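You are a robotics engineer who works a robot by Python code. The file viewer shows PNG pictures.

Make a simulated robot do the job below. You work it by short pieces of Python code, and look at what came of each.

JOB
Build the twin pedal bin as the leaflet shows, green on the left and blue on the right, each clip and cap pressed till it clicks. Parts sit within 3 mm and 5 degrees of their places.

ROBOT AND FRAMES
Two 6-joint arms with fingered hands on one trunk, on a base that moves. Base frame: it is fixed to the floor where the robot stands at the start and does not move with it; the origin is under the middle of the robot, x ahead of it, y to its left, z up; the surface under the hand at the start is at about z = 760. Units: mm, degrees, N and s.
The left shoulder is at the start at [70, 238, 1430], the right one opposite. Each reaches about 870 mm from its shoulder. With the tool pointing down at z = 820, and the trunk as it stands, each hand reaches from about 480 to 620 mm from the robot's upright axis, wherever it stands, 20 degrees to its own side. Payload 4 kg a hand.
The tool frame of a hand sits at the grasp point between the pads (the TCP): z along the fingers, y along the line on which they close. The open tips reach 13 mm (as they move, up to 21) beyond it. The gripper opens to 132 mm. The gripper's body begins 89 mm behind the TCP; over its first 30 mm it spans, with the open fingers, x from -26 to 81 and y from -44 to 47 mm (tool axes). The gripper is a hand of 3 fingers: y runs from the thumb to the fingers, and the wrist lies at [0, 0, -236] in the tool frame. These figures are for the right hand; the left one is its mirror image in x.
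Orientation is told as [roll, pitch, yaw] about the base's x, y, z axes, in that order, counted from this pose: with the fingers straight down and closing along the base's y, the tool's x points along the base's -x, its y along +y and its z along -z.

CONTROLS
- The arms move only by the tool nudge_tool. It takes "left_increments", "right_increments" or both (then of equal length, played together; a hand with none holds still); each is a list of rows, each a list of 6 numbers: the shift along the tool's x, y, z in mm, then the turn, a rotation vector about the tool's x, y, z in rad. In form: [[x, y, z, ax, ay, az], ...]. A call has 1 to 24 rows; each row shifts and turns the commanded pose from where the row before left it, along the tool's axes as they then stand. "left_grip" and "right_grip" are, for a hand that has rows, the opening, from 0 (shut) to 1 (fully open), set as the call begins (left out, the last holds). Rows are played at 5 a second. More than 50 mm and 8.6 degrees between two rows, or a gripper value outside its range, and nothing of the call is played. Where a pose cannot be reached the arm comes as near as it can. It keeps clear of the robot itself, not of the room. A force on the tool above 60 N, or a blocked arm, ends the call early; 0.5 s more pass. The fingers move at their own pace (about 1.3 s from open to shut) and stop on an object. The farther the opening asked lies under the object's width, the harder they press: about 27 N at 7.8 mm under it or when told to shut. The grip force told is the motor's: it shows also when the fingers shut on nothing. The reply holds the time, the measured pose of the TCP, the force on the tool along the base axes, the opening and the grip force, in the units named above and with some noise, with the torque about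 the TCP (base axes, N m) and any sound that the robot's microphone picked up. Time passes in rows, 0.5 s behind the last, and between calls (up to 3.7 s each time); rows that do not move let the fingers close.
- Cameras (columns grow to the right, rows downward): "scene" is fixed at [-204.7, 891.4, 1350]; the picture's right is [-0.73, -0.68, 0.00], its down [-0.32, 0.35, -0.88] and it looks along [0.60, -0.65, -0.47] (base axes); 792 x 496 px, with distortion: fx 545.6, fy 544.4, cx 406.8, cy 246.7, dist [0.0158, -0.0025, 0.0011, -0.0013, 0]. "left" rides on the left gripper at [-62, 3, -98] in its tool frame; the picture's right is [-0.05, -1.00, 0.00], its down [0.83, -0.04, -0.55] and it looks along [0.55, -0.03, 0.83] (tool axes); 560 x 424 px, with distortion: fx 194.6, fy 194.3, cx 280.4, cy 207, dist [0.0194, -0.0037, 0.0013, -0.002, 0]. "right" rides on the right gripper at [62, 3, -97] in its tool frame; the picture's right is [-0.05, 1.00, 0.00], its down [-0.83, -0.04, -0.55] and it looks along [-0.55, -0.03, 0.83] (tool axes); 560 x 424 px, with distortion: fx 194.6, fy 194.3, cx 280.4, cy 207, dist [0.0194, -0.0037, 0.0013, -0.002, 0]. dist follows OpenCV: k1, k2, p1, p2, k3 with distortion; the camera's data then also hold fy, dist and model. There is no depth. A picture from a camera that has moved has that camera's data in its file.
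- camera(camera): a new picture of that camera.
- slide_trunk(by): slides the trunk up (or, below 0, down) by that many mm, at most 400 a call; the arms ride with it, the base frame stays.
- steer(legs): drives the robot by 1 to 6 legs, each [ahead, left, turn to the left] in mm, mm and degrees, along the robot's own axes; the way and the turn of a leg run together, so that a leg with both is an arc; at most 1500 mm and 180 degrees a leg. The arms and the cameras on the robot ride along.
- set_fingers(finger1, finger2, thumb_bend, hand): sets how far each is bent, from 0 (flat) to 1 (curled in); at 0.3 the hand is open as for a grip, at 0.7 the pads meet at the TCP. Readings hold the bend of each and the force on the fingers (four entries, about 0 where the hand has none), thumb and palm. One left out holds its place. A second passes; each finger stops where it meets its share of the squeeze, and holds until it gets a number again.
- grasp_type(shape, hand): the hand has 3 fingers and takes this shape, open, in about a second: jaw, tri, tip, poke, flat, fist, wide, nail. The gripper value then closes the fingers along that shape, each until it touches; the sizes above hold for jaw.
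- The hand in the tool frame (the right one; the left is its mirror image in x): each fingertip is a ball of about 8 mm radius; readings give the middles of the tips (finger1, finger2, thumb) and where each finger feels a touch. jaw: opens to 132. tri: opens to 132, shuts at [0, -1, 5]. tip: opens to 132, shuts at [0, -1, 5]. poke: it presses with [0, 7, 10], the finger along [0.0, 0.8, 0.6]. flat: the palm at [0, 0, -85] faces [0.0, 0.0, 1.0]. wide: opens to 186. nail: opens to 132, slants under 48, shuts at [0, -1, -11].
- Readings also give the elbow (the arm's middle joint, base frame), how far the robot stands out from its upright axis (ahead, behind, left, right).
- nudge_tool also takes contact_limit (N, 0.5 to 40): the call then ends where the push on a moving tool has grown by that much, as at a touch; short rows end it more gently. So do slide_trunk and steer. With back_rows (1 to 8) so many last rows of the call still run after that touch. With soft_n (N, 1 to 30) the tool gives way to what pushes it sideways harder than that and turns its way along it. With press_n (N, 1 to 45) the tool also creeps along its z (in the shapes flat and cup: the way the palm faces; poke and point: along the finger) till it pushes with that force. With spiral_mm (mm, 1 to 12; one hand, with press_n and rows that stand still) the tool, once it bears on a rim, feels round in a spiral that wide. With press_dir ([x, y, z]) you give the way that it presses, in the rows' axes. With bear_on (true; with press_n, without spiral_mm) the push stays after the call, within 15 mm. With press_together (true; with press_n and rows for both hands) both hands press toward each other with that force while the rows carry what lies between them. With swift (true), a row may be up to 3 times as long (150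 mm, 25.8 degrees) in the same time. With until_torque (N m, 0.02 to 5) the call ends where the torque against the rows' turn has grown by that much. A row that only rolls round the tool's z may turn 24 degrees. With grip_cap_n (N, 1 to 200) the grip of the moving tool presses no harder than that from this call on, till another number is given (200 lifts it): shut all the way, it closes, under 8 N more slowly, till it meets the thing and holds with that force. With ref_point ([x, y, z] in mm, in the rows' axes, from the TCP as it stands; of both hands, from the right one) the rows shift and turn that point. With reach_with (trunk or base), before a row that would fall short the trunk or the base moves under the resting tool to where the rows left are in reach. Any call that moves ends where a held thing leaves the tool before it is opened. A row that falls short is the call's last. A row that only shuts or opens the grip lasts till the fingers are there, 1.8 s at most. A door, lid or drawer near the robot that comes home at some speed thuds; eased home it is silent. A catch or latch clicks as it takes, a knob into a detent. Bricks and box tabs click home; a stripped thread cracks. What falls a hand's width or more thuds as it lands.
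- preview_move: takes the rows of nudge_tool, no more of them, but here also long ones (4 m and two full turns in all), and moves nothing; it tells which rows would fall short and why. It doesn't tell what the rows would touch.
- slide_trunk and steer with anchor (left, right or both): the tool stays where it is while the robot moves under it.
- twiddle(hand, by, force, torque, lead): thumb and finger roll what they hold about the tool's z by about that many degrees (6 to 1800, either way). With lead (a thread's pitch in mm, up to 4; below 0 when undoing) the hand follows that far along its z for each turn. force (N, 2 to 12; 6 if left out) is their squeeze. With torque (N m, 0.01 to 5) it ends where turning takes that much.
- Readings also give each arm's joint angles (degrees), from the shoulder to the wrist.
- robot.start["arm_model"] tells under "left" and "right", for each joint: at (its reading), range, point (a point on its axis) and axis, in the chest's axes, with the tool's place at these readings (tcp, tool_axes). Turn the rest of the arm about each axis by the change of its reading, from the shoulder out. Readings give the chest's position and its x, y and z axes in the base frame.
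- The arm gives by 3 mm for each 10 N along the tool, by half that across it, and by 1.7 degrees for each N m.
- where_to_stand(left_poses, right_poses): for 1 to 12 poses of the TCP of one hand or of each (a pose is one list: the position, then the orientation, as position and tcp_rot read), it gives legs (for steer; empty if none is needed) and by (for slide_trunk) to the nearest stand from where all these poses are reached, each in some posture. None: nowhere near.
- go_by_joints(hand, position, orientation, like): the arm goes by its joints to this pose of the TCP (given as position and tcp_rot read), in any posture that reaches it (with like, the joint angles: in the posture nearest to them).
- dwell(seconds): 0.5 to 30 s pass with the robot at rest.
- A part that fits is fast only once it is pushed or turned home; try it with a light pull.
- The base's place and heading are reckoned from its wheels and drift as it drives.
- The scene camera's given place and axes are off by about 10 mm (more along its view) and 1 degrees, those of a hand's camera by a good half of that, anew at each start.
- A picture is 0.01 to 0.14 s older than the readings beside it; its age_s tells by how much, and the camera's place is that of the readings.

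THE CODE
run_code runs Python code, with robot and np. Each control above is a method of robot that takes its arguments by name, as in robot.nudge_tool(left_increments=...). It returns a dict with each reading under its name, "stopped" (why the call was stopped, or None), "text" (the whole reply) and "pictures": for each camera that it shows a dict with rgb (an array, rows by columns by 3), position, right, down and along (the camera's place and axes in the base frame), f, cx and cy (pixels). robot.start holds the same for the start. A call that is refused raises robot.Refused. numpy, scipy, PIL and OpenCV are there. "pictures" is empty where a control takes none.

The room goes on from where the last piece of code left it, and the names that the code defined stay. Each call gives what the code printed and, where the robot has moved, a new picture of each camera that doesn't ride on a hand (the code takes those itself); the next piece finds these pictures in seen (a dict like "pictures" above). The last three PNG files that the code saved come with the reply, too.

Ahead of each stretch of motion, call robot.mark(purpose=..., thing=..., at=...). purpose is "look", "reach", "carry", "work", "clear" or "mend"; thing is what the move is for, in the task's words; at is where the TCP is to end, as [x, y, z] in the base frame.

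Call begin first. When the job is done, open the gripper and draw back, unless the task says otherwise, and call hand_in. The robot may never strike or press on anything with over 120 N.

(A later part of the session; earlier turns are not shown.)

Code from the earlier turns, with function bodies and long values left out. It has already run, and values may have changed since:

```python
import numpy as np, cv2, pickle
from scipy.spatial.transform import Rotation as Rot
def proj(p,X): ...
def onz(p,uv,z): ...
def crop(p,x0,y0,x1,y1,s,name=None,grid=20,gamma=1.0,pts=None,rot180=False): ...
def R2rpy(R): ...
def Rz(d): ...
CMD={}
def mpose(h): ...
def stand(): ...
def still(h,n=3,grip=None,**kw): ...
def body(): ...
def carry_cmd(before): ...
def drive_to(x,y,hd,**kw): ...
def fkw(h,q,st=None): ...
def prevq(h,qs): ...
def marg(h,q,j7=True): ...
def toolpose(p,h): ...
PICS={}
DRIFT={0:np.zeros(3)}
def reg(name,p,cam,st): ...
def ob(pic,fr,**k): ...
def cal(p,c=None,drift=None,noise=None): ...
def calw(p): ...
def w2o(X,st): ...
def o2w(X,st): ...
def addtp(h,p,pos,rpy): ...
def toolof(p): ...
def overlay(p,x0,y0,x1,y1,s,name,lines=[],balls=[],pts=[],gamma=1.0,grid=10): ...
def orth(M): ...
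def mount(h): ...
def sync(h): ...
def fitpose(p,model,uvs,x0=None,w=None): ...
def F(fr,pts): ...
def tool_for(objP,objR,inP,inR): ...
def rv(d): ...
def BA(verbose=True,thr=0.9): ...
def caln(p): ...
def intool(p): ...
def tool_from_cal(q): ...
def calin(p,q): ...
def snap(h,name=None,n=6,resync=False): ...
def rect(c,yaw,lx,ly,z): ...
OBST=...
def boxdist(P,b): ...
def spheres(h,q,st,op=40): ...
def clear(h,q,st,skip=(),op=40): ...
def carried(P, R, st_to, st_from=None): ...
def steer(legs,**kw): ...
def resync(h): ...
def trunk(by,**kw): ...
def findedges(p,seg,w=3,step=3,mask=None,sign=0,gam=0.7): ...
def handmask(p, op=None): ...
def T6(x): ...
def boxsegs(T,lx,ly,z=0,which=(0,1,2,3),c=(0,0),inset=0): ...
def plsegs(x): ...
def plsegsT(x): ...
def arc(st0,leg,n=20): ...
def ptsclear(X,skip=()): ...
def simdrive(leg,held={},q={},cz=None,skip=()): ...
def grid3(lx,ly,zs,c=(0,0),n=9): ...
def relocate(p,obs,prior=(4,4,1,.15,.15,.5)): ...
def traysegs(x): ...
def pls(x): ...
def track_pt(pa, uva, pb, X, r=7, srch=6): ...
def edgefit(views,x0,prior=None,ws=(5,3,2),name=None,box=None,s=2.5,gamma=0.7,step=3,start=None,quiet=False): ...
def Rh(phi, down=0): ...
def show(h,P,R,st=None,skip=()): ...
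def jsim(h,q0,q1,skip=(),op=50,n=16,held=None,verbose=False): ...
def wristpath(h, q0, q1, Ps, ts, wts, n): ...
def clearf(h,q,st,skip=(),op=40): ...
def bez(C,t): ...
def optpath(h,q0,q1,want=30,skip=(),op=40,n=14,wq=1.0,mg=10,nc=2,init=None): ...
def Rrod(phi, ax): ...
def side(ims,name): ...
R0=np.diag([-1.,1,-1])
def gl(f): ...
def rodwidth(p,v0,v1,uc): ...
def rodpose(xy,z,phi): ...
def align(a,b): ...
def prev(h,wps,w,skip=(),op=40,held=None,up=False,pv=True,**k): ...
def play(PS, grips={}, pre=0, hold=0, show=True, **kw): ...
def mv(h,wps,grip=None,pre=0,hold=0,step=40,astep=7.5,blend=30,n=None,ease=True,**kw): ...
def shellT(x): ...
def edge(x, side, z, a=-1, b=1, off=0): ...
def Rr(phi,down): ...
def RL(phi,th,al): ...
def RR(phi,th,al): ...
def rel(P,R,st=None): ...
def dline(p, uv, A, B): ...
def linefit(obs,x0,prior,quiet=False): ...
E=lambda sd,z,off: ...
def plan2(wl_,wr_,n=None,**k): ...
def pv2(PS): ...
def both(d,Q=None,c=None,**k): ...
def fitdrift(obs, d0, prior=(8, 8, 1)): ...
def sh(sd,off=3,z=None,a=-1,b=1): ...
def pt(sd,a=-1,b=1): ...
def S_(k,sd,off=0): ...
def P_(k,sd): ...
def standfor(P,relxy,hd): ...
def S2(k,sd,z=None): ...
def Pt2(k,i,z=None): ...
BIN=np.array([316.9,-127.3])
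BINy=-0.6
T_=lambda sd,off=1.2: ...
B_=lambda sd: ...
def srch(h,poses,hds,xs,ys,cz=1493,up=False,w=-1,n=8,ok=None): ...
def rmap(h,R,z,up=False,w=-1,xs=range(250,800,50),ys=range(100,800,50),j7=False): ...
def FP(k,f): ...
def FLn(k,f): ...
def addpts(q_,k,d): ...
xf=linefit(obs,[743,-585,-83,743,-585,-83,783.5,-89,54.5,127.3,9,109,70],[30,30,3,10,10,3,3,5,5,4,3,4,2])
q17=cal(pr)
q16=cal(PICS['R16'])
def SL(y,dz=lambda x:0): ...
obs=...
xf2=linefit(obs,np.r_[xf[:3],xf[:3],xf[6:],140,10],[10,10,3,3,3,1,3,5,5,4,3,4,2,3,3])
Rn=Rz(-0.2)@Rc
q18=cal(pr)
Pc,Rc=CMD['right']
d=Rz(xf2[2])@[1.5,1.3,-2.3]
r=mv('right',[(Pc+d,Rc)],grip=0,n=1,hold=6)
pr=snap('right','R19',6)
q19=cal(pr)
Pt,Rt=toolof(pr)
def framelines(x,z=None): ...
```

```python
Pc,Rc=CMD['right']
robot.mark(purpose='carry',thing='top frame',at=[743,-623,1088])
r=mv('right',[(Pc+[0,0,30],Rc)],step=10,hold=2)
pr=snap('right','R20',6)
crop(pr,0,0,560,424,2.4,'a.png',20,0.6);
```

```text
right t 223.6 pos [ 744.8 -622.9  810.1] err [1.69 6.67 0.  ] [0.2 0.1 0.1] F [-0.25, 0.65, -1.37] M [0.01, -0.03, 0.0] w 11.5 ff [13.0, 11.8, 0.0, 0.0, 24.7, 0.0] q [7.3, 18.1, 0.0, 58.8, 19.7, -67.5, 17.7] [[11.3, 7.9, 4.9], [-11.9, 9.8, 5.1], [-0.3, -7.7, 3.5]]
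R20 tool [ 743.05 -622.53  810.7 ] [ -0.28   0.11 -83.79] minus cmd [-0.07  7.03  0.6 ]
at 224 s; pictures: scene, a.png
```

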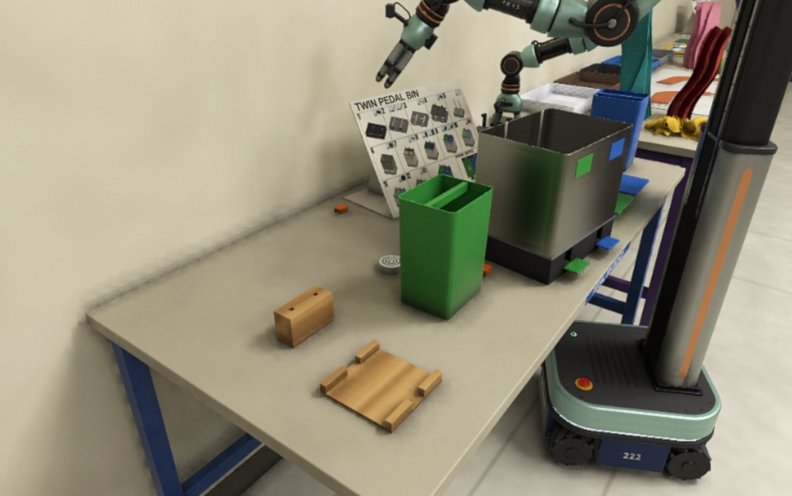

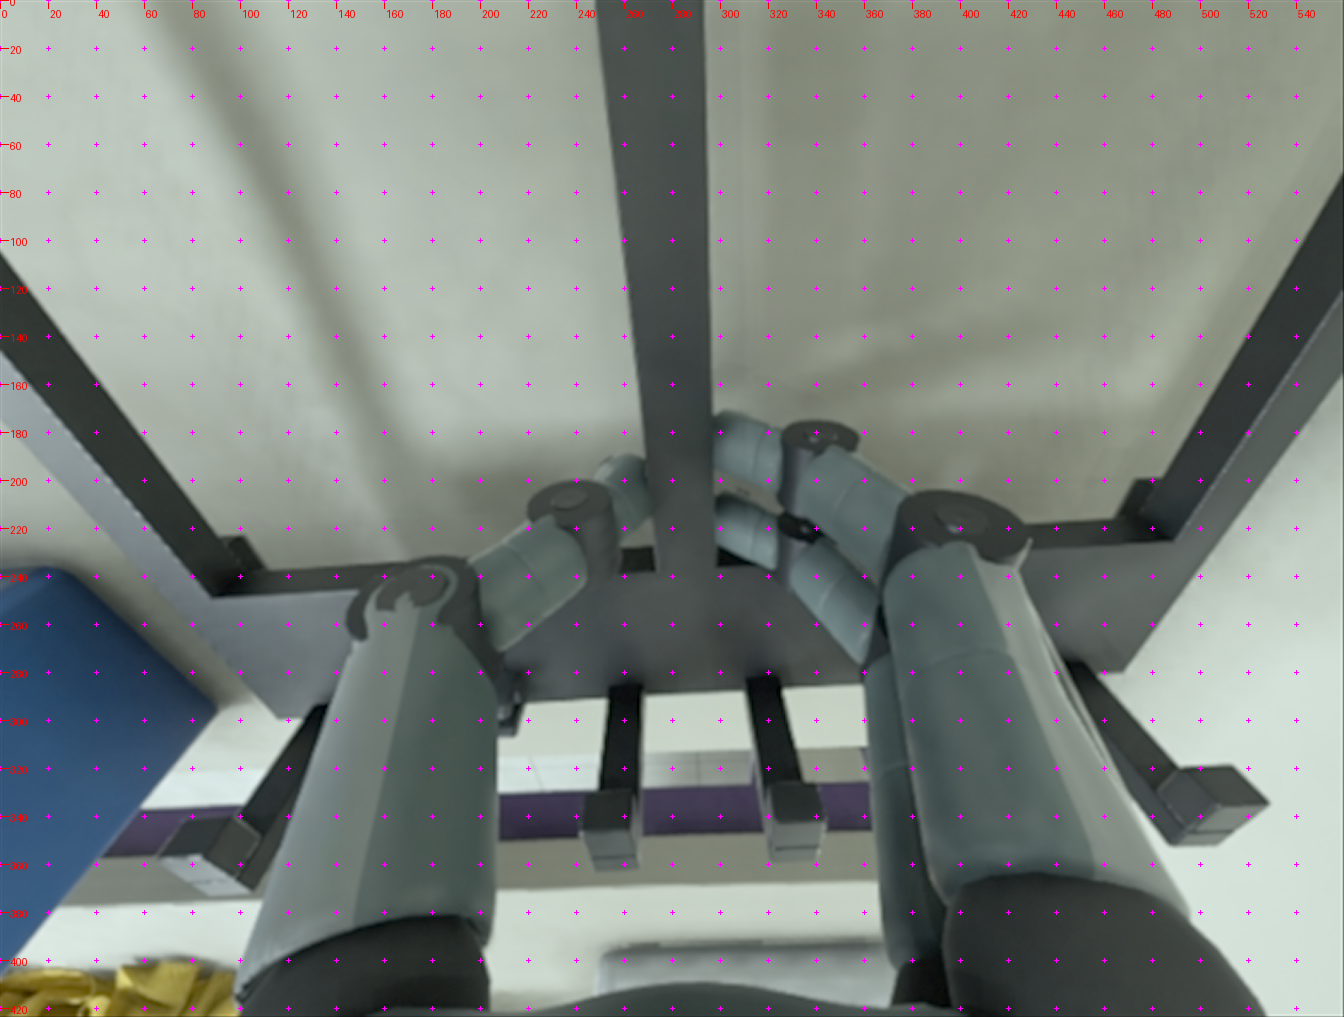

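```python
def frseg(T):
    S=[]
    for s_ in (-1,1):
        S+=[(T([-2,s_*128.6,0]),T([50,s_*128.6,0])),(T([12,s_*140,0]),T([100,s_*140,0])),(T([-15,s_*128.6,-11]),T([38,s_*128.6,-11])),(T([-50,s_*8,0]),T([15,s_*8,0])),(T([55,s_*95,0]),T([55,s_*122,0]))]
    S+=[(T([109.8,-14,0]),T([109.8,14,0])),(T([109.8,-52,0]),T([109.8,-32,0])),(T([109.8,32,0]),T([109.8,50,0]))]
    return S
q20=cal(pr); P20,R20=toolof(pr)
x0=np.r_[xf2[0]-0.5,xf2[1],812.5,0,0,xf2[2]]
def T6z(x): return lambda P: rv([x[3],x[4],0])@Rz(x[5])@np.array(P,float)+x[:3]
xh=edgefit([(q20,lambda x:frseg(T6z(x)),handmask(pr))],x0,prior=[5,5,5,3,3,3],ws=(6,3,2),name=['a.png'],s=2.4,gamma=0.6)
FRin=(R20.T@(xh[:3]-P20),R20.T@rv([xh[3],xh[4],0])@Rz(xh[5])); print(FRin[0],np.degrees(Rot.from_matrix(R0.T@FRin[1]).as_rotvec()))
```

```text
fit [ 740.23 -589.69  813.93   -0.6     1.22  -83.23] +- [0.06 0.12 0.05 0.07 0.03 0.05] [(0, 0, 31, -0.1, 0.1), (0, 1, 36, -0.2, 0.3), (0, 2, 33, 0.2, 0.2), (0, 3, 49, 0.5, 0.5), (0, 4, 14, -0.0, 0.0), (0, 5, 33, -0.4, 0.4), (0, 6, 42, 0.3, 0.3), (0, 7, 34, 0.1, 0.1), (0, 8, 45, -0.4, 0.4), (0, 9, 15, -0.1, 0.2), (0, 10, 11, -0.0, 0.1), (0, 11, 9, -0.1, 0.1), (0, 12, 2, 0.0, 0.1)]
[32.96  0.74 -3.17] [-1.   -0.57  0.56]
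at 224 s; pictures: a.png
```

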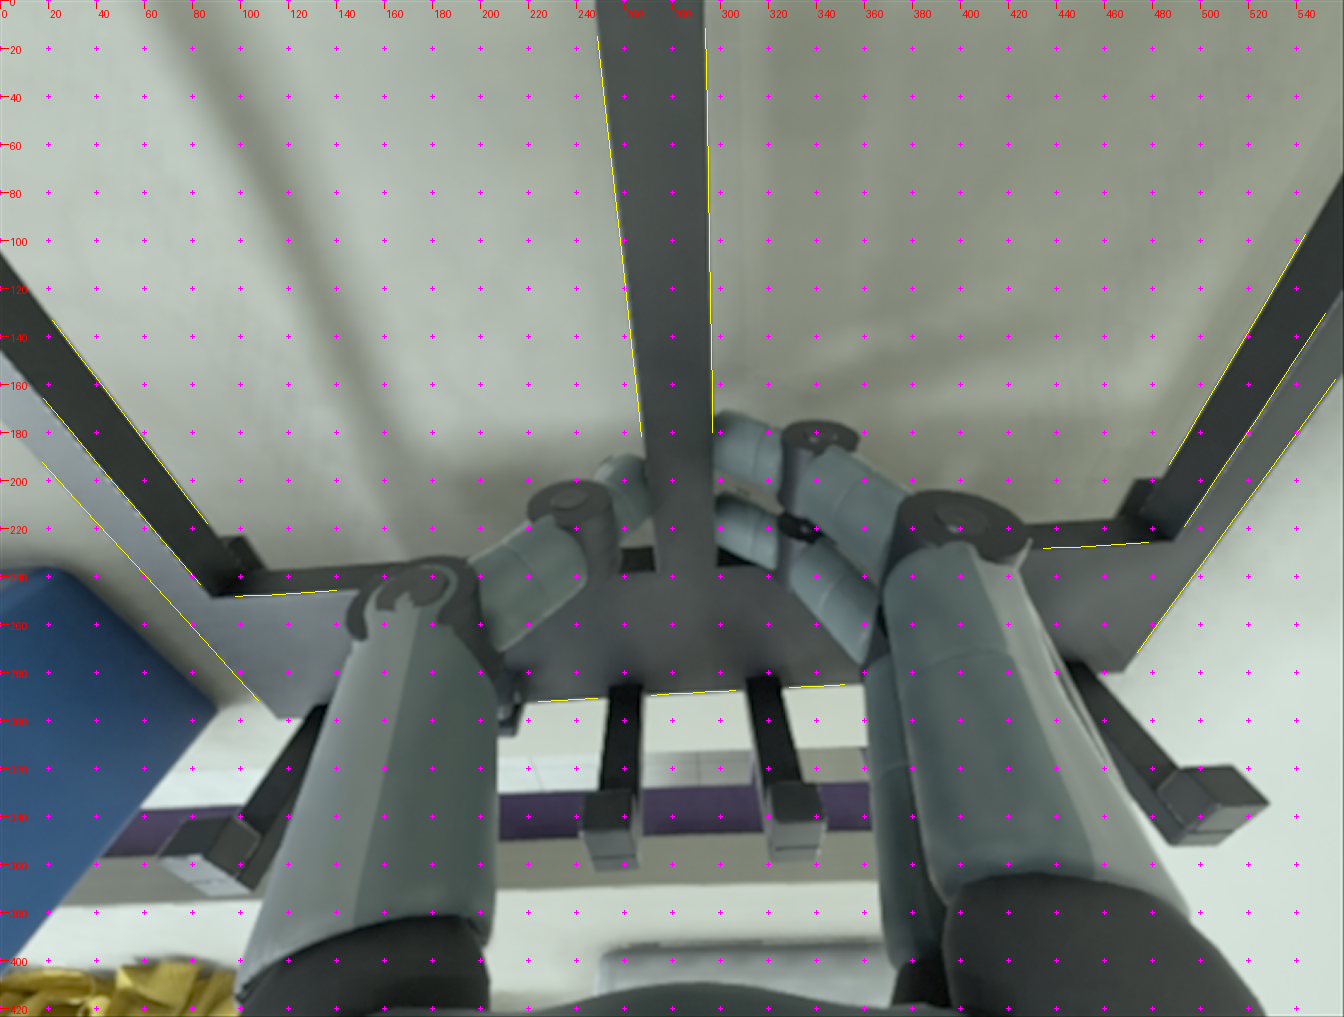

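```python
x19=edgefit([(q19,lambda x:frseg(T6z(x)),handmask(PICS['R19']))],np.r_[xf2[0],xf2[1],782,0,0,xf2[2]],prior=[5,5,5,3,3,3],ws=(6,3,2),quiet=True)
x18=edgefit([(q18,lambda x:frseg(T6z(x)),handmask(PICS['R18']))],np.r_[xf2[0],xf2[1],782,0,0,xf2[2]],prior=[5,5,5,3,3,3],ws=(6,3,2),quiet=True)
print(x18,x19,xh)
```

```text
[ 739.24 -590.6   781.63   -0.4     0.12  -83.52] [ 741.86 -589.72  783.19   -0.38    0.66  -83.28] [ 740.23 -589.69  813.93   -0.6     1.22  -83.23]
at 224 s; pictures: none, as the robot has not moved
```

```python
DRIFT[7]=np.array([0.5,0.3,0.55]); OBST.pop('frame',None); OBST.pop('posts',None)
FRin=(R20.T@(xh[:3]-P20),R20.T@rv([-0.2,1.1,0])@Rz(xh[5]))
Pc,Rc=CMD['right']
Rf=Rz(BINy-0.55)@FRin[1].T; Rm=Rz(-70)@FRin[1].T
wps=[(np.array([743,-640,890.]),Rc),(np.array([738,-648,960.]),Rm),(np.array([738,-645,1103.]),Rf)]
FRpts=np.array([FRin[0]+FRin[1]@a for a in grid3(210,280,[-22,0],(5,0),n=9)])
prev('right',wps,-1,op=14,held=FRpts,step=36,astep=7.5,blend=40,skip=('table',))
```

```text
[ 743. -632.  827.] [  6.  19.   0.  63.  20. -70.  19.] 41 (121, 'bbucket', 'fore') (71, 'wall')
[ 743. -636.  861.] [  3.  22.   0.  72.  22. -76.  21.] 39 (132, 'bbucket', 'fore') (72, 'wall')
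[ 742. -640.  895.] [ -0.  25.   0.  81.  25. -82.  22.] 33 (143, 'leaf2', 'cam') (73, 'wall')
[ 740. -644.  929.] [ -2.  28.   0.  88.  28. -86.  20.] 29 (148, 'leaf2', 'cam') (66, 'leaf2')
[ 739. -647.  956.] [ -4.  31.   0.  94.  31. -89.  15.] 26 (154, 'leaf2', 'cam') (57, 'leaf2')
[ 738. -647.  976.] [ -4.  34.   0.  97.  34. -91.  10.] 24 (161, 'leaf2', 'cam') (49, 'leaf2')
[ 738. -647.  992.] [ -4.  36.   0. 100.  36. -93.   5.] 22 (163, 'wall', 'knuckle') (44, 'leaf2')
[ 738. -647. 1007.] [ -4.  37.   0. 102.  38. -95.  -1.] 20 (164, 'wall', 'knuckle') (41, 'leaf2')
[ 738. -647. 1022.] [ -4.  39.   0. 104.  40. -96.  -6.] 19 (167, 'wall', 'knuckle') (41, 'leaf2')
[ 738. -646. 1036.] [ -4.  41.   0. 106.  42. -97. -12.] 18 (167, 'wall', 'wrist') (50, 'leaf2')
[ 738. -646. 1051.] [ -3.  43.   0. 107.  44. -99. -18.] 16 (167, 'wall', 'wrist') (65, 'leaf2')
[ 738. -646. 1066.] [  -3.   45.    0.  109.   46. -100.  -23.] 15 (166, 'wall', 'wrist') (77, 'leaf2')
[ 738. -645. 1081.] [  -2.   46.    0.  110.   48. -101.  -29.] 14 (166, 'wall', 'wrist') (86, 'leaf2')
[ 738. -645. 1096.] [  -1.   48.    0.  112.   51. -102.  -34.] 13 (166, 'wall', 'wrist') (94, 'leaf2')
[ 738. -645. 1103.] [  -1.   49.    0.  112.   52. -103.  -37.] 12 (165, 'wall', 'wrist') (97, 'leaf2')
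15 every row is in reach
right fingertips at the last pose, as now bent (base frame): [[727.0, -625.0, 1098.0], [751.0, -626.0, 1098.0], [738.0, -652.0, 1098.0]]
at 224 s; pictures: scene
```

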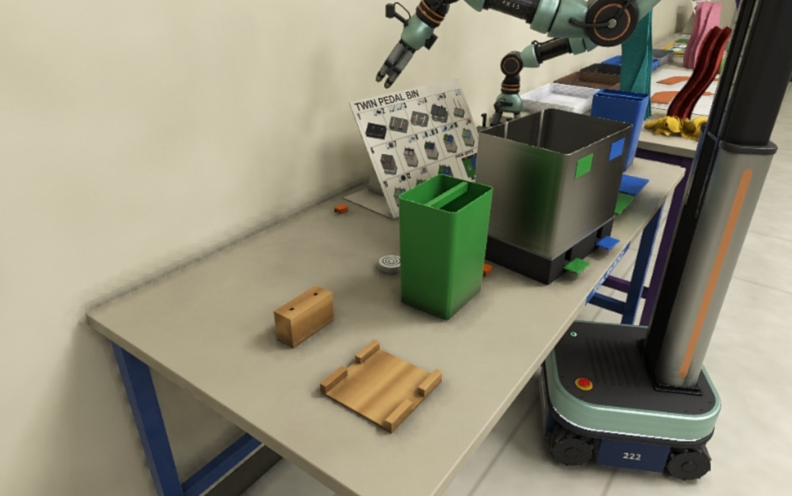

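```python
r=mv('right',wps,step=36,astep=7.0,blend=40,hold=1)
Pm,Rm_=mpose('right'); fo=Pm+Rm_@FRin[0]; tb=w2o(np.r_[BIN,0],7); st=stand()
leg=drive_to(st[0]+tb[0]-fo[0],st[1]+tb[1]-fo[1],st[2]); print(fo,tb,leg)
simdrive(leg,held={'right':FRpts})
robot.mark(purpose='carry',thing='top frame',at=[349,-128,1103])
r=steer([leg]); ST=8; DRIFT[8]=DRIFT[7].copy()
pr=snap('right','R21',8); s=snap('scene','S12',8)
crop(pr,0,0,560,424,2.4,'a.png',20,0.55); crop(s,460,50,660,180,6,'b.png',10,0.6);
```

```text
right t 227.6 pos [ 740.  -640.2 1103.4] err [2.  4.8 0.4] [0.1 0.  0.2] F [-0.1, 0.0, -1.6] M [-0.01, -0.02, -0.01] w 11.4 ff [12.9, 11.9, 0.0, 0.0, 24.7, 0.0] q [-1.2, 49.7, 0.0, 113.1, 52.4, -102.9, -36.4] [[10.2, 8.9, 5.0], [-12.2, 8.9, 5.2], [0.1, -7.4, 4.4]]
[ 707.08 -638.65 1106.7 ] [ 316.38 -127.57    0.  ] [-39.231496175556444, 642.1197327132456, 0.0]
{'left': (73, 'leaf2', 'dist'), 'right': (70, 'rodR', 'dist'), 'right_held': (39, 'leaf2')}
time: 231.7 | left_position: [299.8, 485.1, 1101.7] | left_tcp_rot: [-8.7, -35.3, 35.3] | left_force: [0.0, 0.2, -1.1] | left_moment: [0.01, 0.02, -0.02] | left_gripper_width: 44.9 | left_grasp_force: 0.0 | left_finger forces: [0.1, 0.0, 0.1, 0.0, 0.0, 0.0] | left_fingertips: [[-12.2, 29.7, 5.1], [12.4, 29.7, 5.3], [0.0, -31.8, 3.6]] | left_joint angles: [31.8, -8.6, 0.0, 73.3, -0.8, -69.7, 91.0] | right_position: [347.0, -138.0, 1103.4] | right_tcp_rot: [0.9, 0.3, -1.7] | right_force: [-0.1, 0.3, -2.3] | right_moment: [-0.03, 0.03, -0.05] | right_gripper_width: 11.1 | right_grasp_force: 27.1 | right_finger forces: [13.1, 12.4, 0.0, 0.1, 25.4, 0.0] | right_fingertips: [[12.2, 12.7, 4.8], [-11.5, 13.9, 3.4], [0.1, -13.1, 3.6]] | right_touch: [[10.9, 8.7, 5.2], [-12.0, 8.7, 3.8], [-0.6, -6.9, 4.3]] | right_joint angles: [-1.3, 49.7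, 0.0, 113.1, 52.3, -102.9, -36.2] | robot x, y, heading: [-212.7, -25.1, 33.8] | chest position: [-211.5, -24.6, 1493.7]
   left meas-cmd [-5.88  1.44 -1.23] [ 0.17 -0.13  0.19]
   right meas-cmd [-1.    2.68  0.4 ] [0.07 0.11 0.11]
R21 tool [ 346.8  -137.01 1103.86] [ 0.82  0.19 -1.77] minus cmd [-1.2   3.67  0.86]
at 232 s; pictures: scene, a.png, b.png
```

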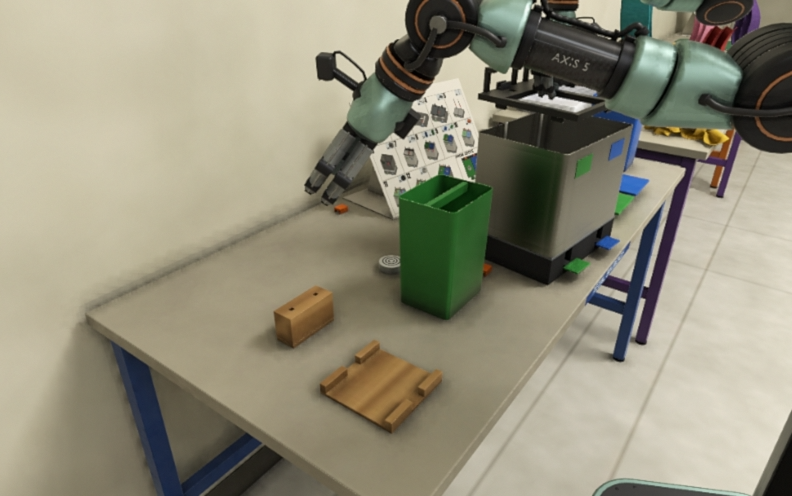

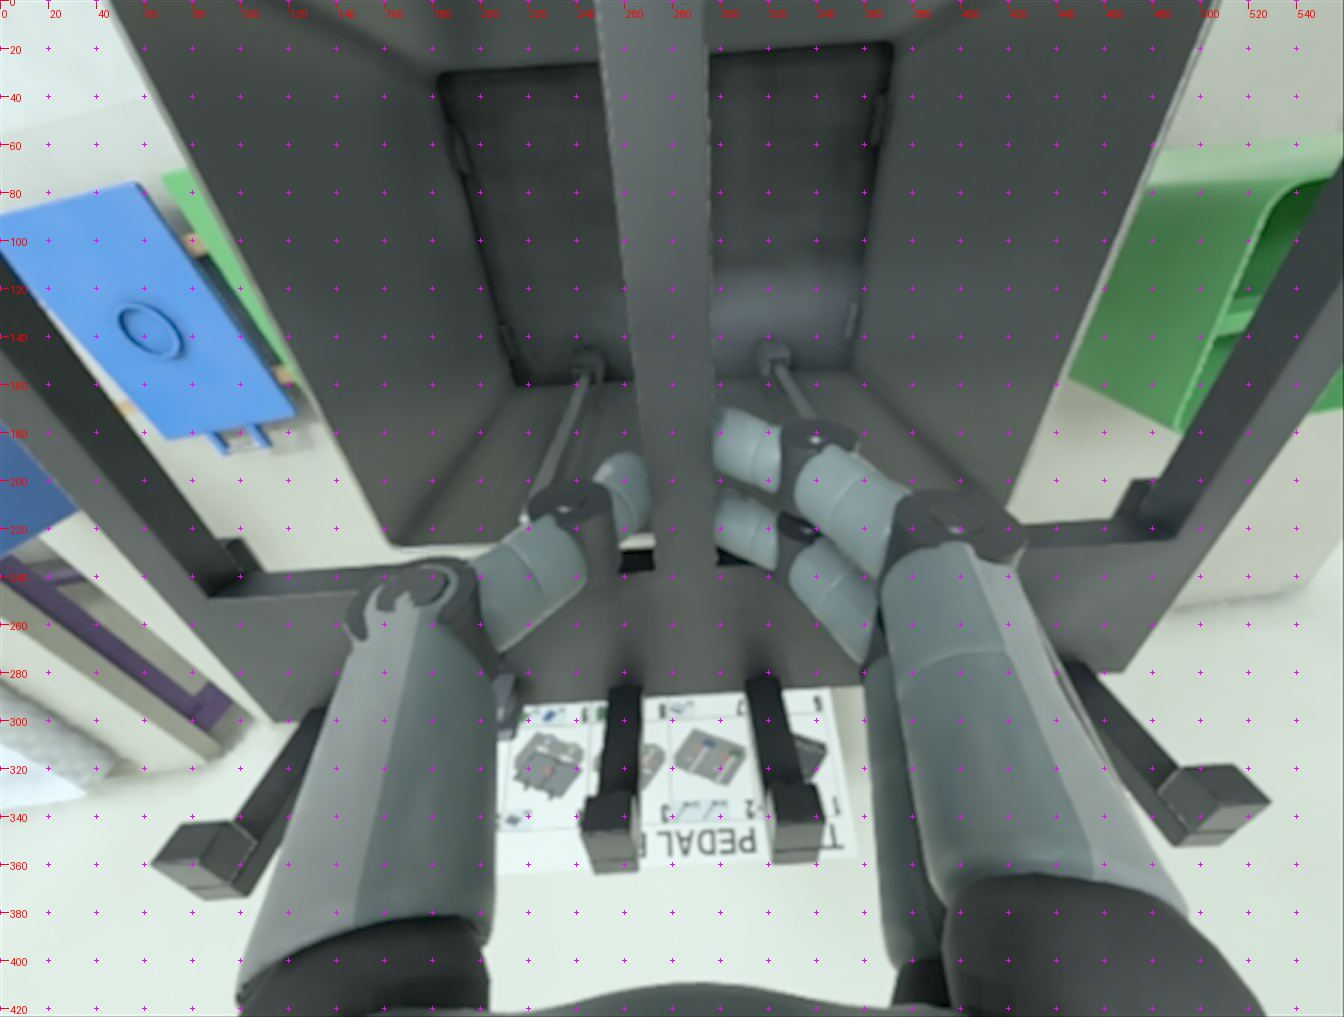

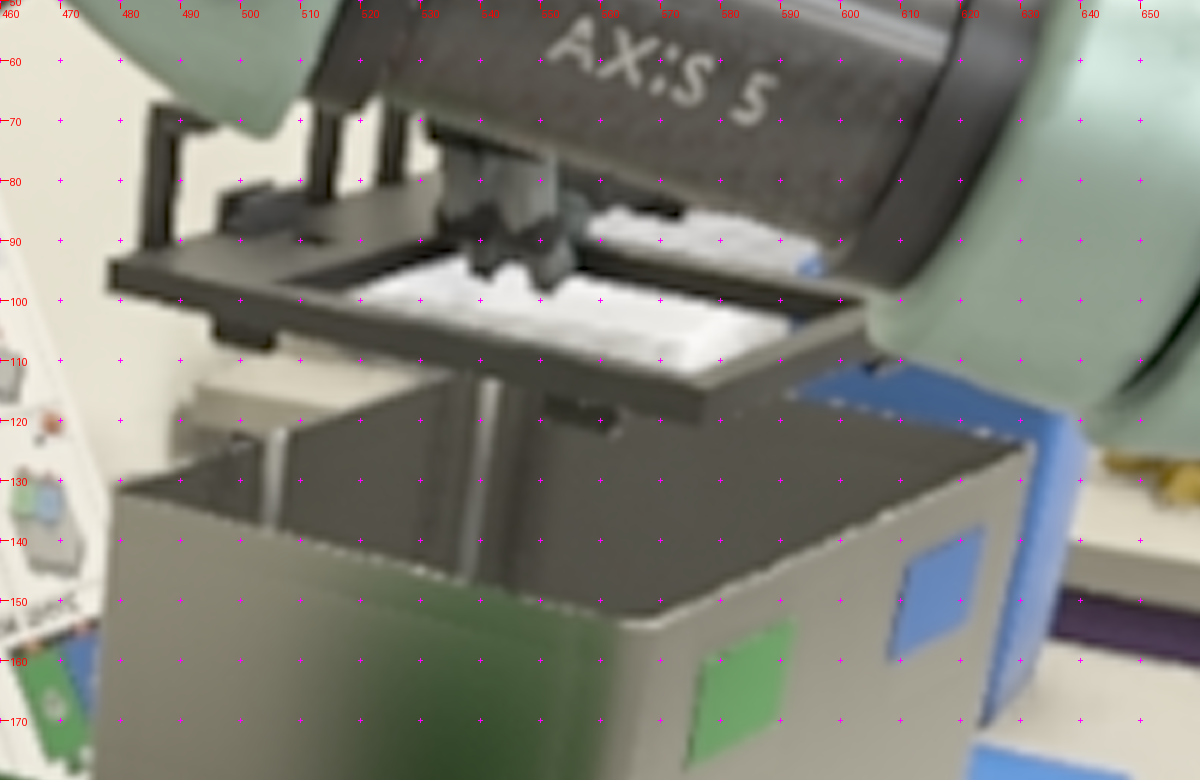

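```python
q21=cal(pr); P21,R21=toolof(pr)
def fx(P,R,IN):
    o=P+R@IN[0]; M=R@IN[1]; yaw=np.degrees(np.arctan2(M[1,0],M[0,0])); t=np.degrees(Rot.from_matrix(M@Rz(yaw).T).as_rotvec()); return np.r_[o,t[:2],yaw]
xh=edgefit([(q21,lambda x:frseg(T6z(x)),handmask(pr))],fx(P21,R21,FRin),prior=[5,5,5,3,3,3],ws=(6,3,2),quiet=True)
LX,LY,ZT=194.2,274.6,1033
def shseg(x):
    X=np.r_[x[:3],LX,LY]
    return [edge(X,'L',x[3],-.6,.95),edge(X,'R',x[3],-.6,.95),edge(X,'B',x[3],-.95,-.75),edge(X,'B',x[3],-.15,-.05),edge(X,'F',823,-.95,-.35),edge(X,'F',823,.3,.95),edge(X,'B',823,-.95,-.7),edge(X,'B',823,.7,.95),edge(X,'L',823,-.4,.4),edge(X,'R',823,-.4,.4)]
sx=linefit([(q21,lambda x:edge(np.r_[x[:3],LX,LY],'R',x[3]),[(52,10),(160,220)]),(q21,lambda x:edge(np.r_[x[:3],LX,LY],'L',x[3]),[(498,10),(420,205)]),(q21,lambda x:edge(np.r_[x[:3],LX,LY],'B',x[3]),[(175,227),(200,226)])],[316,-127,-1.2,ZT],[10,10,3,3])
sx=edgefit([(q21,shseg,None)],sx,prior=[5,5,2,3],ws=(4,2.5,2),name=['a.png'],s=2.4,gamma=0.5)
print('frame',xh,'shell',sx,'diff',sx[:2]-xh[:2],sx[2]-xh[5], 'gap',xh[2]-11-sx[3])
print('rodR',(onz(q21,[(219,216)],1042)-[sx[0],sx[1],0])@Rz(sx[2]))
```

```text
fit [ 315.65 -131.11   -1.27 1032.96] +- [0.63 0.22 0.17 0.25] res [0.0, -0.0, 0.0, -0.0, -0.3, 0.3]
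fit [ 315.03 -130.77   -1.42 1034.72] +- [0.12 0.1  0.07 0.12] [(0, 0, 53, -0.0, 0.1), (0, 1, 49, 0.1, 0.2), (0, 2, 8, -0.3, 0.3), (0, 3, 1, -0.2, 0.2), (0, 4, 17, 0.2, 0.2), (0, 5, 18, 0.1, 0.1), (0, 6, 6, -1.1, 1.1), (0, 7, 4, -1.2, 1.2), (0, 8, 14, 0.4, 0.4), (0, 9, 15, -1.2, 1.2)]
frame [ 313.76 -135.41 1106.73   -0.43   -0.99   -1.25] shell [ 315.03 -130.77   -1.42 1034.72] diff [1.27 4.63] -0.1720972382135746 gap 61.01123082760364
rodR [  80.1   -70.46 1042.  ]
at 232 s; pictures: a.png
```

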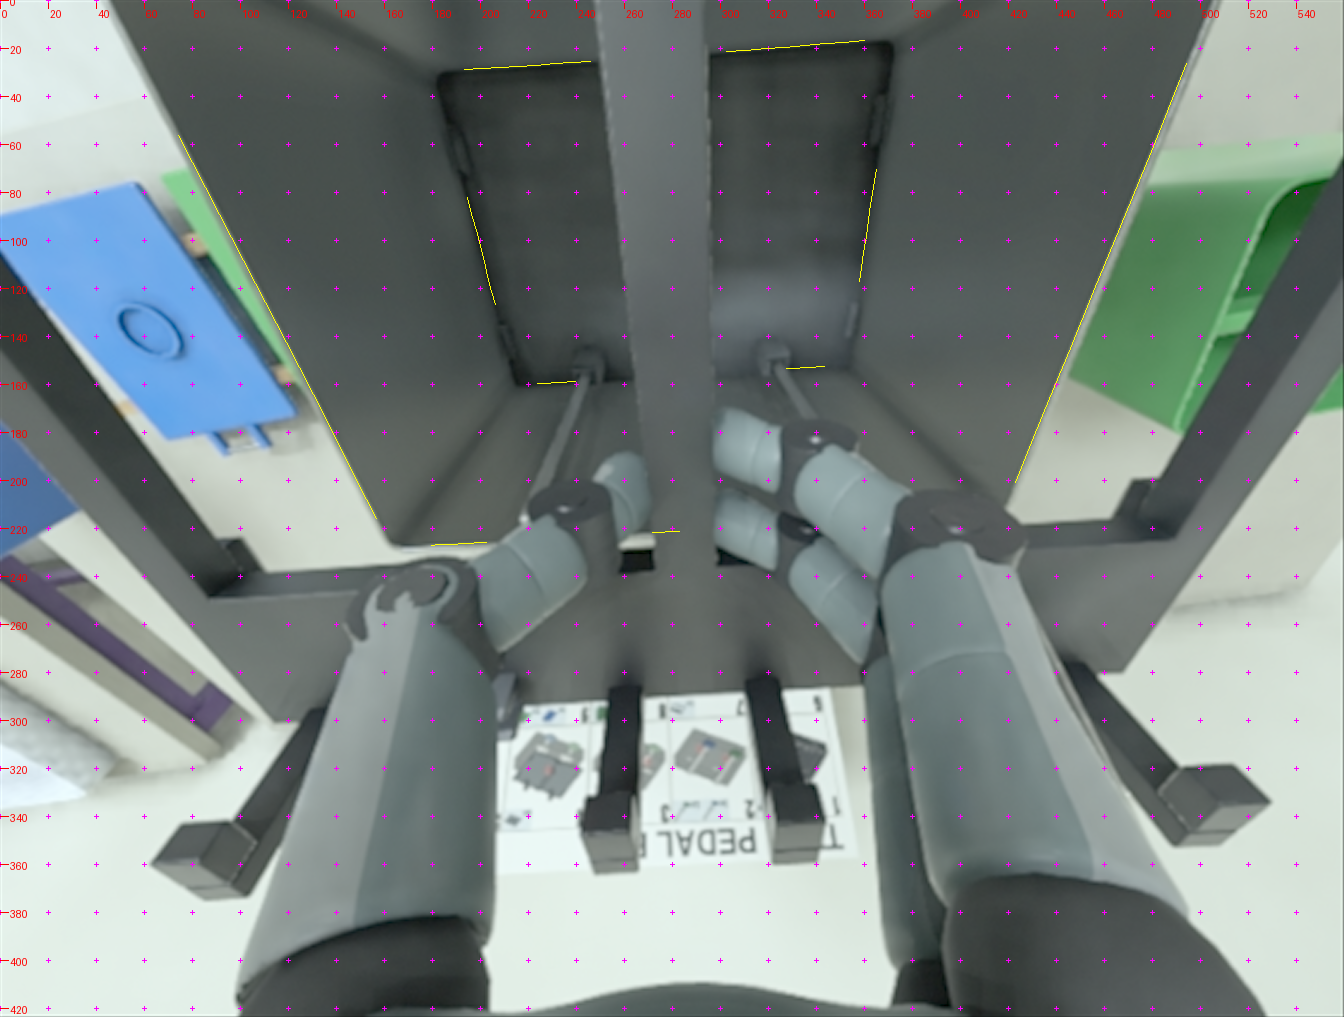

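```python
def movepart(h,o,d,Q):
    P,R=CMD[h]; Pm=toolof(PICS[[k for k in PICS if PICS[k]['cam']==h][-1]])[0]; oo=np.array(o)-Pm+P
    return Q@(P-oo)+oo+np.array(d,float),Q@R
Pn,Rn=movepart('right',xh[:3],[1.6,4.5,-45],rv([0.3,0.6,-0.12]))
robot.mark(purpose='carry',thing='top frame onto the shell',at=[348,-132,1041])
r=mv('right',[(Pn+[0,0,20],Rn),(Pn,Rn)],step=16,blend=8,hold=2)
pr=snap('right','R22',8); s=snap('scene','S13',10); q22=cal(pr); P22,R22=toolof(pr)
xh=edgefit([(q22,lambda x:frseg(T6z(x)),handmask(pr))],fx(P22,R22,FRin),prior=[5,5,5,3,3,3],ws=(6,3,2),quiet=True)
def shseg2(x):
    X=np.r_[x[:3],LX,LY]
    return [edge(X,'L',x[3],-.3,.45),edge(X,'R',x[3],-.3,.45),edge(X,'F',823,-.95,-.35),edge(X,'F',823,.3,.95),edge(X,'B',823,-.95,-.7),edge(X,'B',823,.7,.95)]
sx2=edgefit([(q22,shseg2,None)],sx,prior=[5,5,2,2],ws=(4,2.5,2),name=['a.png'],s=2.4,gamma=0.5)
print('frame',xh,'shell',sx2,'diff',sx2[:2]-xh[:2],sx2[2]-xh[5], 'gap',xh[2]-11-sx2[3])
crop(s,460,80,660,180,6.5,'b.png',10,0.6);
```

```text
right t 233.0 pos [ 347.7 -135.7 1058.1] err [-1.86  0.53  0.45] [ 0.2 -0.   0.2] F [-0.02, 0.13, -1.69] M [-0.01, 0.02, -0.02] w 11.1 ff [13.1, 12.3, 0.0, 0.1, 25.4, 0.0] q [-2.0, 42.6, 0.0, 107.9, 44.9, -100.5, -41.9] [[10.9, 8.2, 5.8], [-12.2, 9.2, 3.9], [0.4, -7.8, 3.5]]
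R22 tool [ 347.72 -134.67 1056.42] [ 1.27  0.77 -1.83] minus cmd [-1.85  1.56 -1.22]
fit [ 314.32 -132.01   -1.58 1032.86] +- [0.1  0.08 0.07 0.07] [(0, 0, 38, -0.0, 0.0), (0, 1, 28, 0.0, 0.0), (0, 2, 20, 0.1, 0.1), (0, 3, 22, 0.1, 0.1), (0, 4, 6, -0.7, 0.7), (0, 5, 4, -0.7, 0.7)]
frame [ 314.73 -133.05 1059.63    0.04   -0.43   -1.31] shell [ 314.32 -132.01   -1.58 1032.86] diff [-0.4   1.04] -0.26792410422190427 gap 15.766356991660587
at 233 s; pictures: scene, a.png, b.png
```

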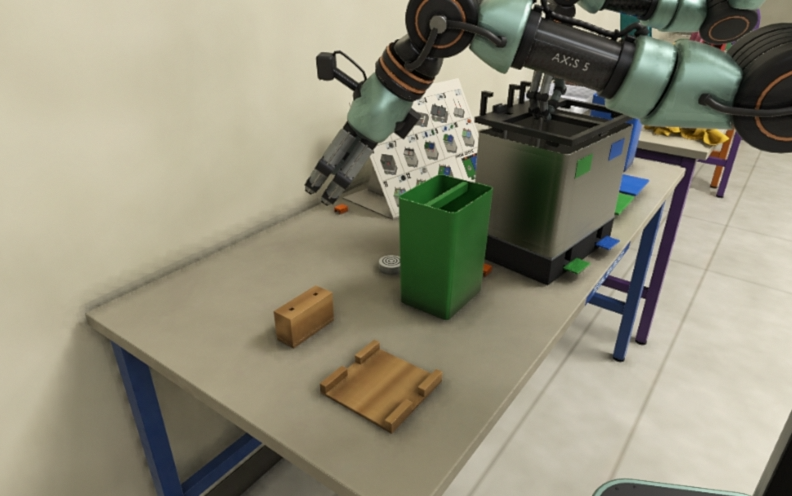

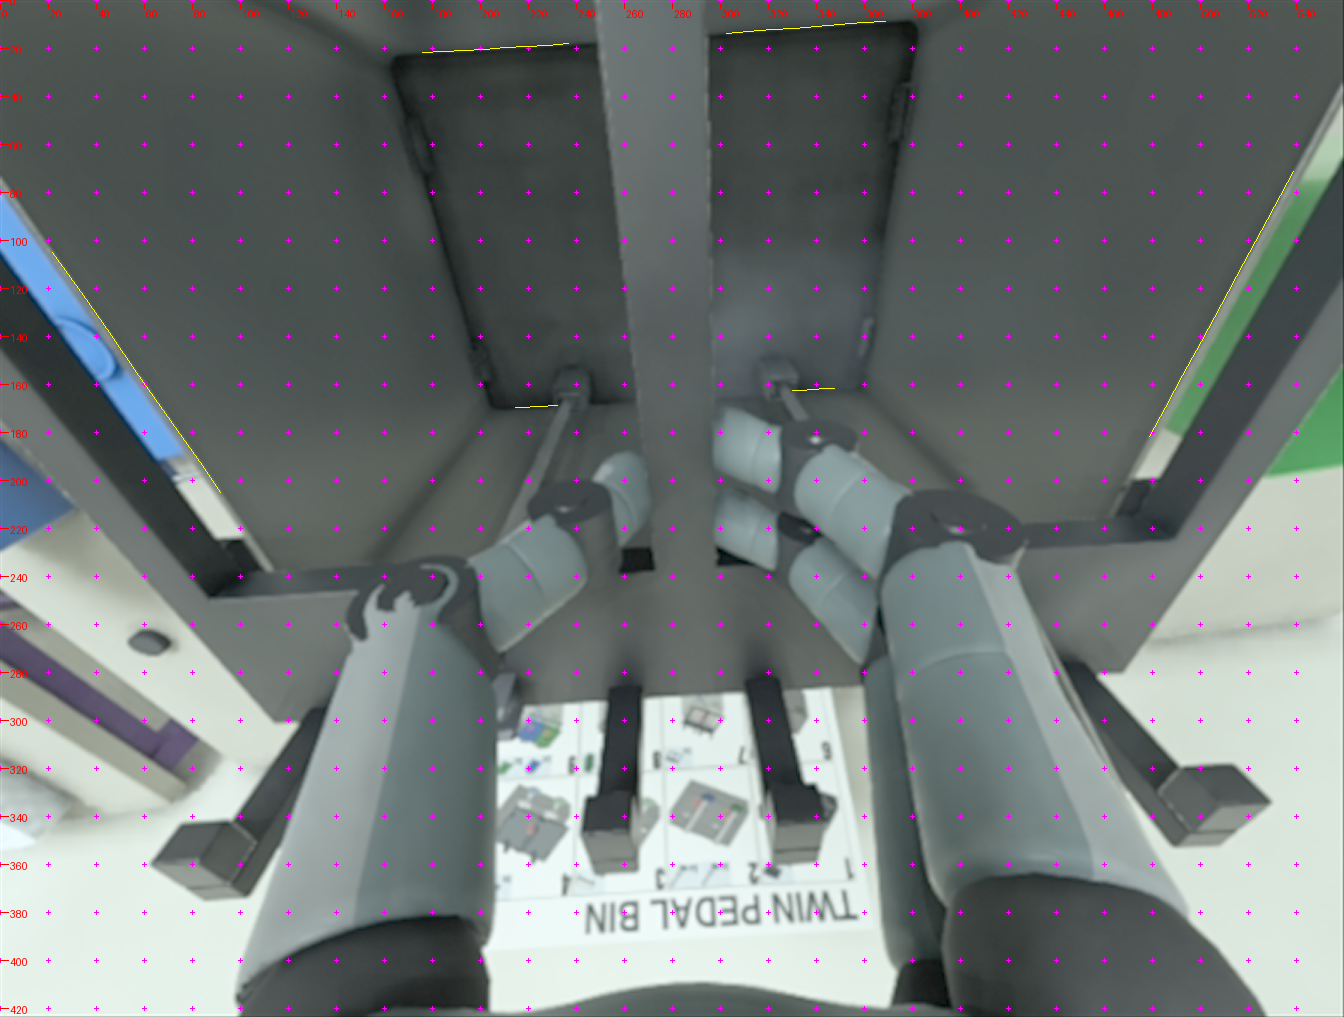

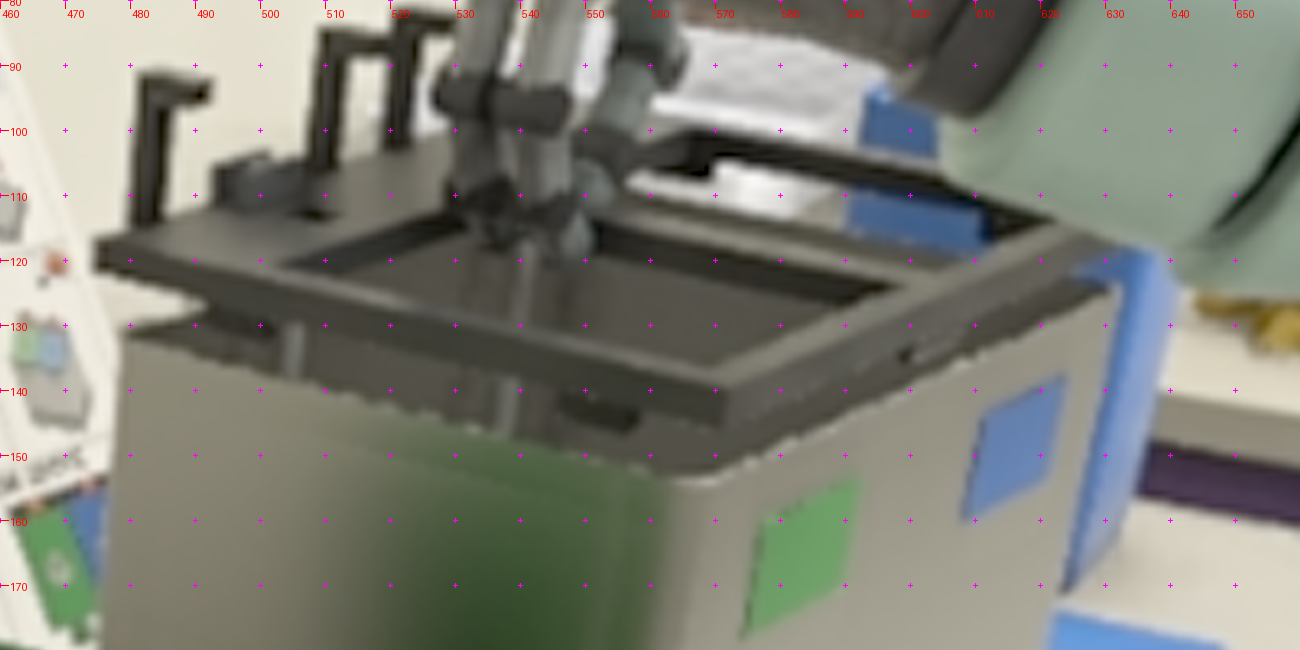

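```python
qs=cal(PICS['S11'])
def shsc(x):
    X=np.r_[x[:3],LX,LY]; Y=np.r_[x[:3],200,280.3]
    return [edge(X,'L',x[3],-.9,.9),edge(X,'F',x[3],-.9,.9),edge(X,'R',x[3],-.9,.9),edge(X,'B',x[3],-.9,-.65),edge(X,'B',x[3],.6,.9),edge(Y,'L',818,-.9,.9),edge(Y,'F',818,.6,.95),edge(Y,'F',818,-.35,.35)]
ss=edgefit([(qs,shsc,None)],[317,-127,-0.6,1033],prior=[8,8,2,4],ws=(3,2),quiet=False)
q13=cal(PICS['S13']); T=shellT(ss[:3]); zf=ss[3]+15.8
L=[[T([109.8,140,z]),T([-100,140,z]),T([-100,-140,z])] for z in (zf,zf+11)]+[[T([a,140,zf]),T([a,140,zf+11])] for a in (-100,109.8)]+[[T([97,137.3,ss[3]]),T([-97,137.3,ss[3]]),T([-97,-137.3,ss[3]])]]
overlay(q13,465,105,645,165,8,'a.png',lines=L,gamma=0.6,grid=20)
crop(q13,555,130,590,160,24,'b.png',5,0.6); print(proj(q13,[T([-100,140,zf]),T([-100,140,zf+11]),T([109.8,140,zf]),T([109.8,140,zf+11])]))
```

```text
fit [ 319.49 -125.     -0.43 1032.43] +- [0.4  0.67 0.27 0.27] [(0, 0, 23, -0.2, 0.2), (0, 1, 19, 0.0, 0.1), (0, 2, 21, -0.1, 0.3), (0, 3, 3, -0.0, 0.3), (0, 4, 4, 0.5, 0.5), (0, 5, 20, 0.2, 0.2), (0, 6, 5, -0.1, 0.2), (0, 7, 8, -0.2, 0.2)]
[[569.69 145.71]
 [570.66 139.58]
 [473.05 122.71]
 [473.43 117.18]]
at 233 s; pictures: a.png, b.png
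```

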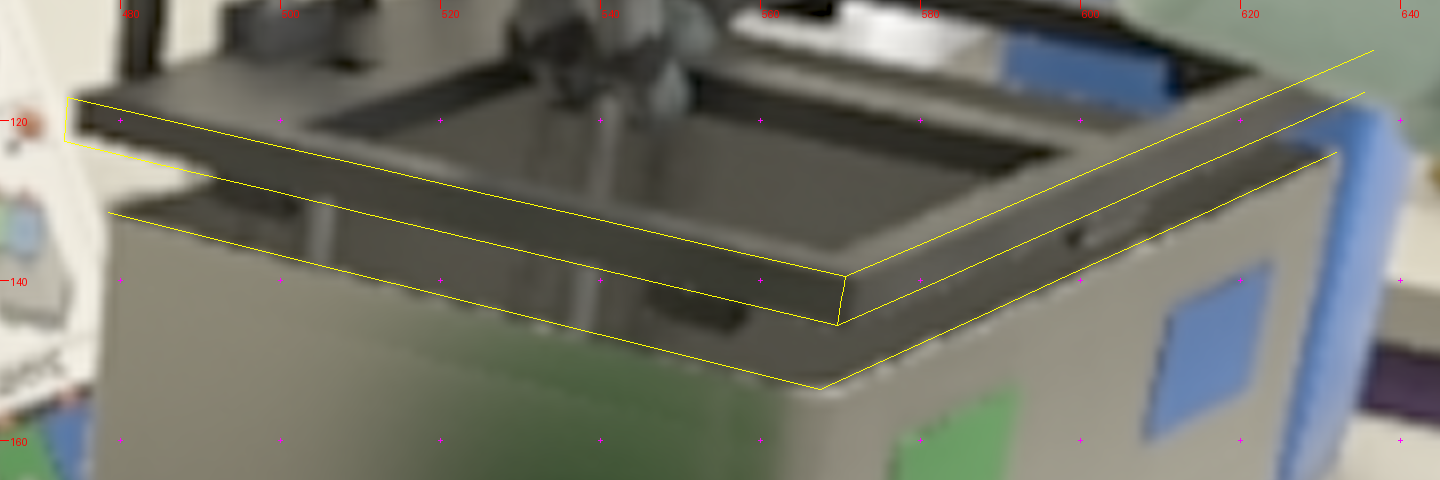

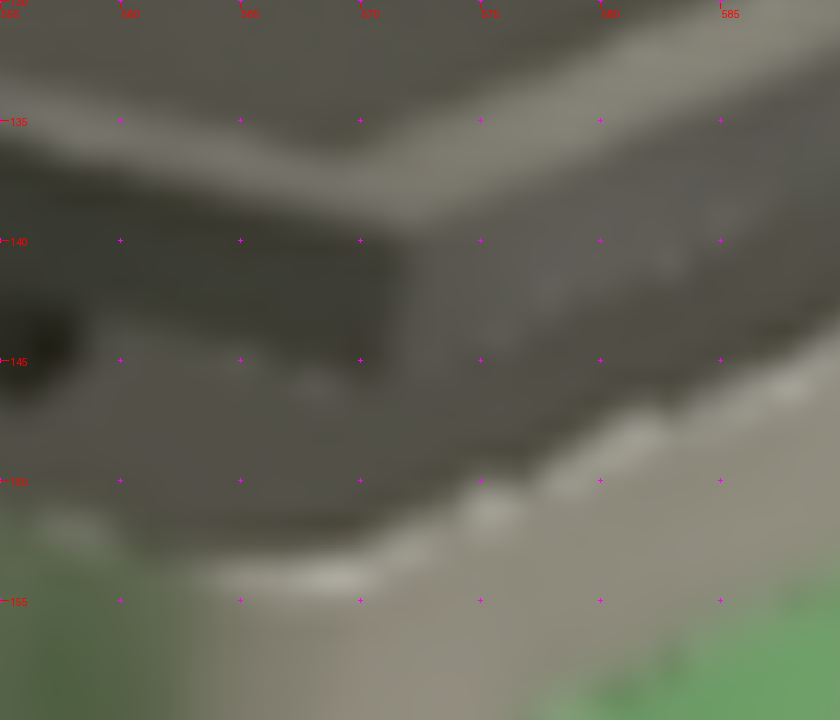

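```python
Pn,Rn=movepart('right',xh[:3],[1.2,1.1,0],rv([-0.1,0,-0.2]))
r=mv('right',[(Pn+[0,0,-3],Rn),(Pn+[0,0,-21],Rn)],step=3,blend=1,ease=False,hold=2,contact_limit=9)
pr=snap('right','R23',8); s=snap('scene','S14',10)
crop(s,460,80,660,180,6.5,'b.png',10,0.6); crop(pr,0,0,560,424,2,'a.png',20,0.55);
```

```text
right t 235.4 pos [ 349.  -134.3 1042.2] err [-1.76  0.95  5.55] [ 0.1 -0.  -0.1] F [0.3, 0.9, -1.7] M [-0.04, 0.01, 0.01] w 11.2 ff [13.6, 12.8, 0.0, 0.0, 26.5, 0.0] q [-1.7, 39.9, 0.0, 105.6, 42.0, -99.7, -43.6] [[11.3, 8.9, 5.3], [-11.7, 8.0, 3.8], [0.4, -7.6, 3.6]]
STOPPED stopped in row 9 (right hand): the force on the tool changed by as much as was asked; the commanded pose now lies on the row's line, as far along as the tool got
HEARD snap
R23 tool [ 350.02 -132.54 1041.55] [ 1.16  0.75 -2.28] minus cmd [ 0.51  0.88 -0.32]
at 235 s; pictures: scene, b.png, a.png
```

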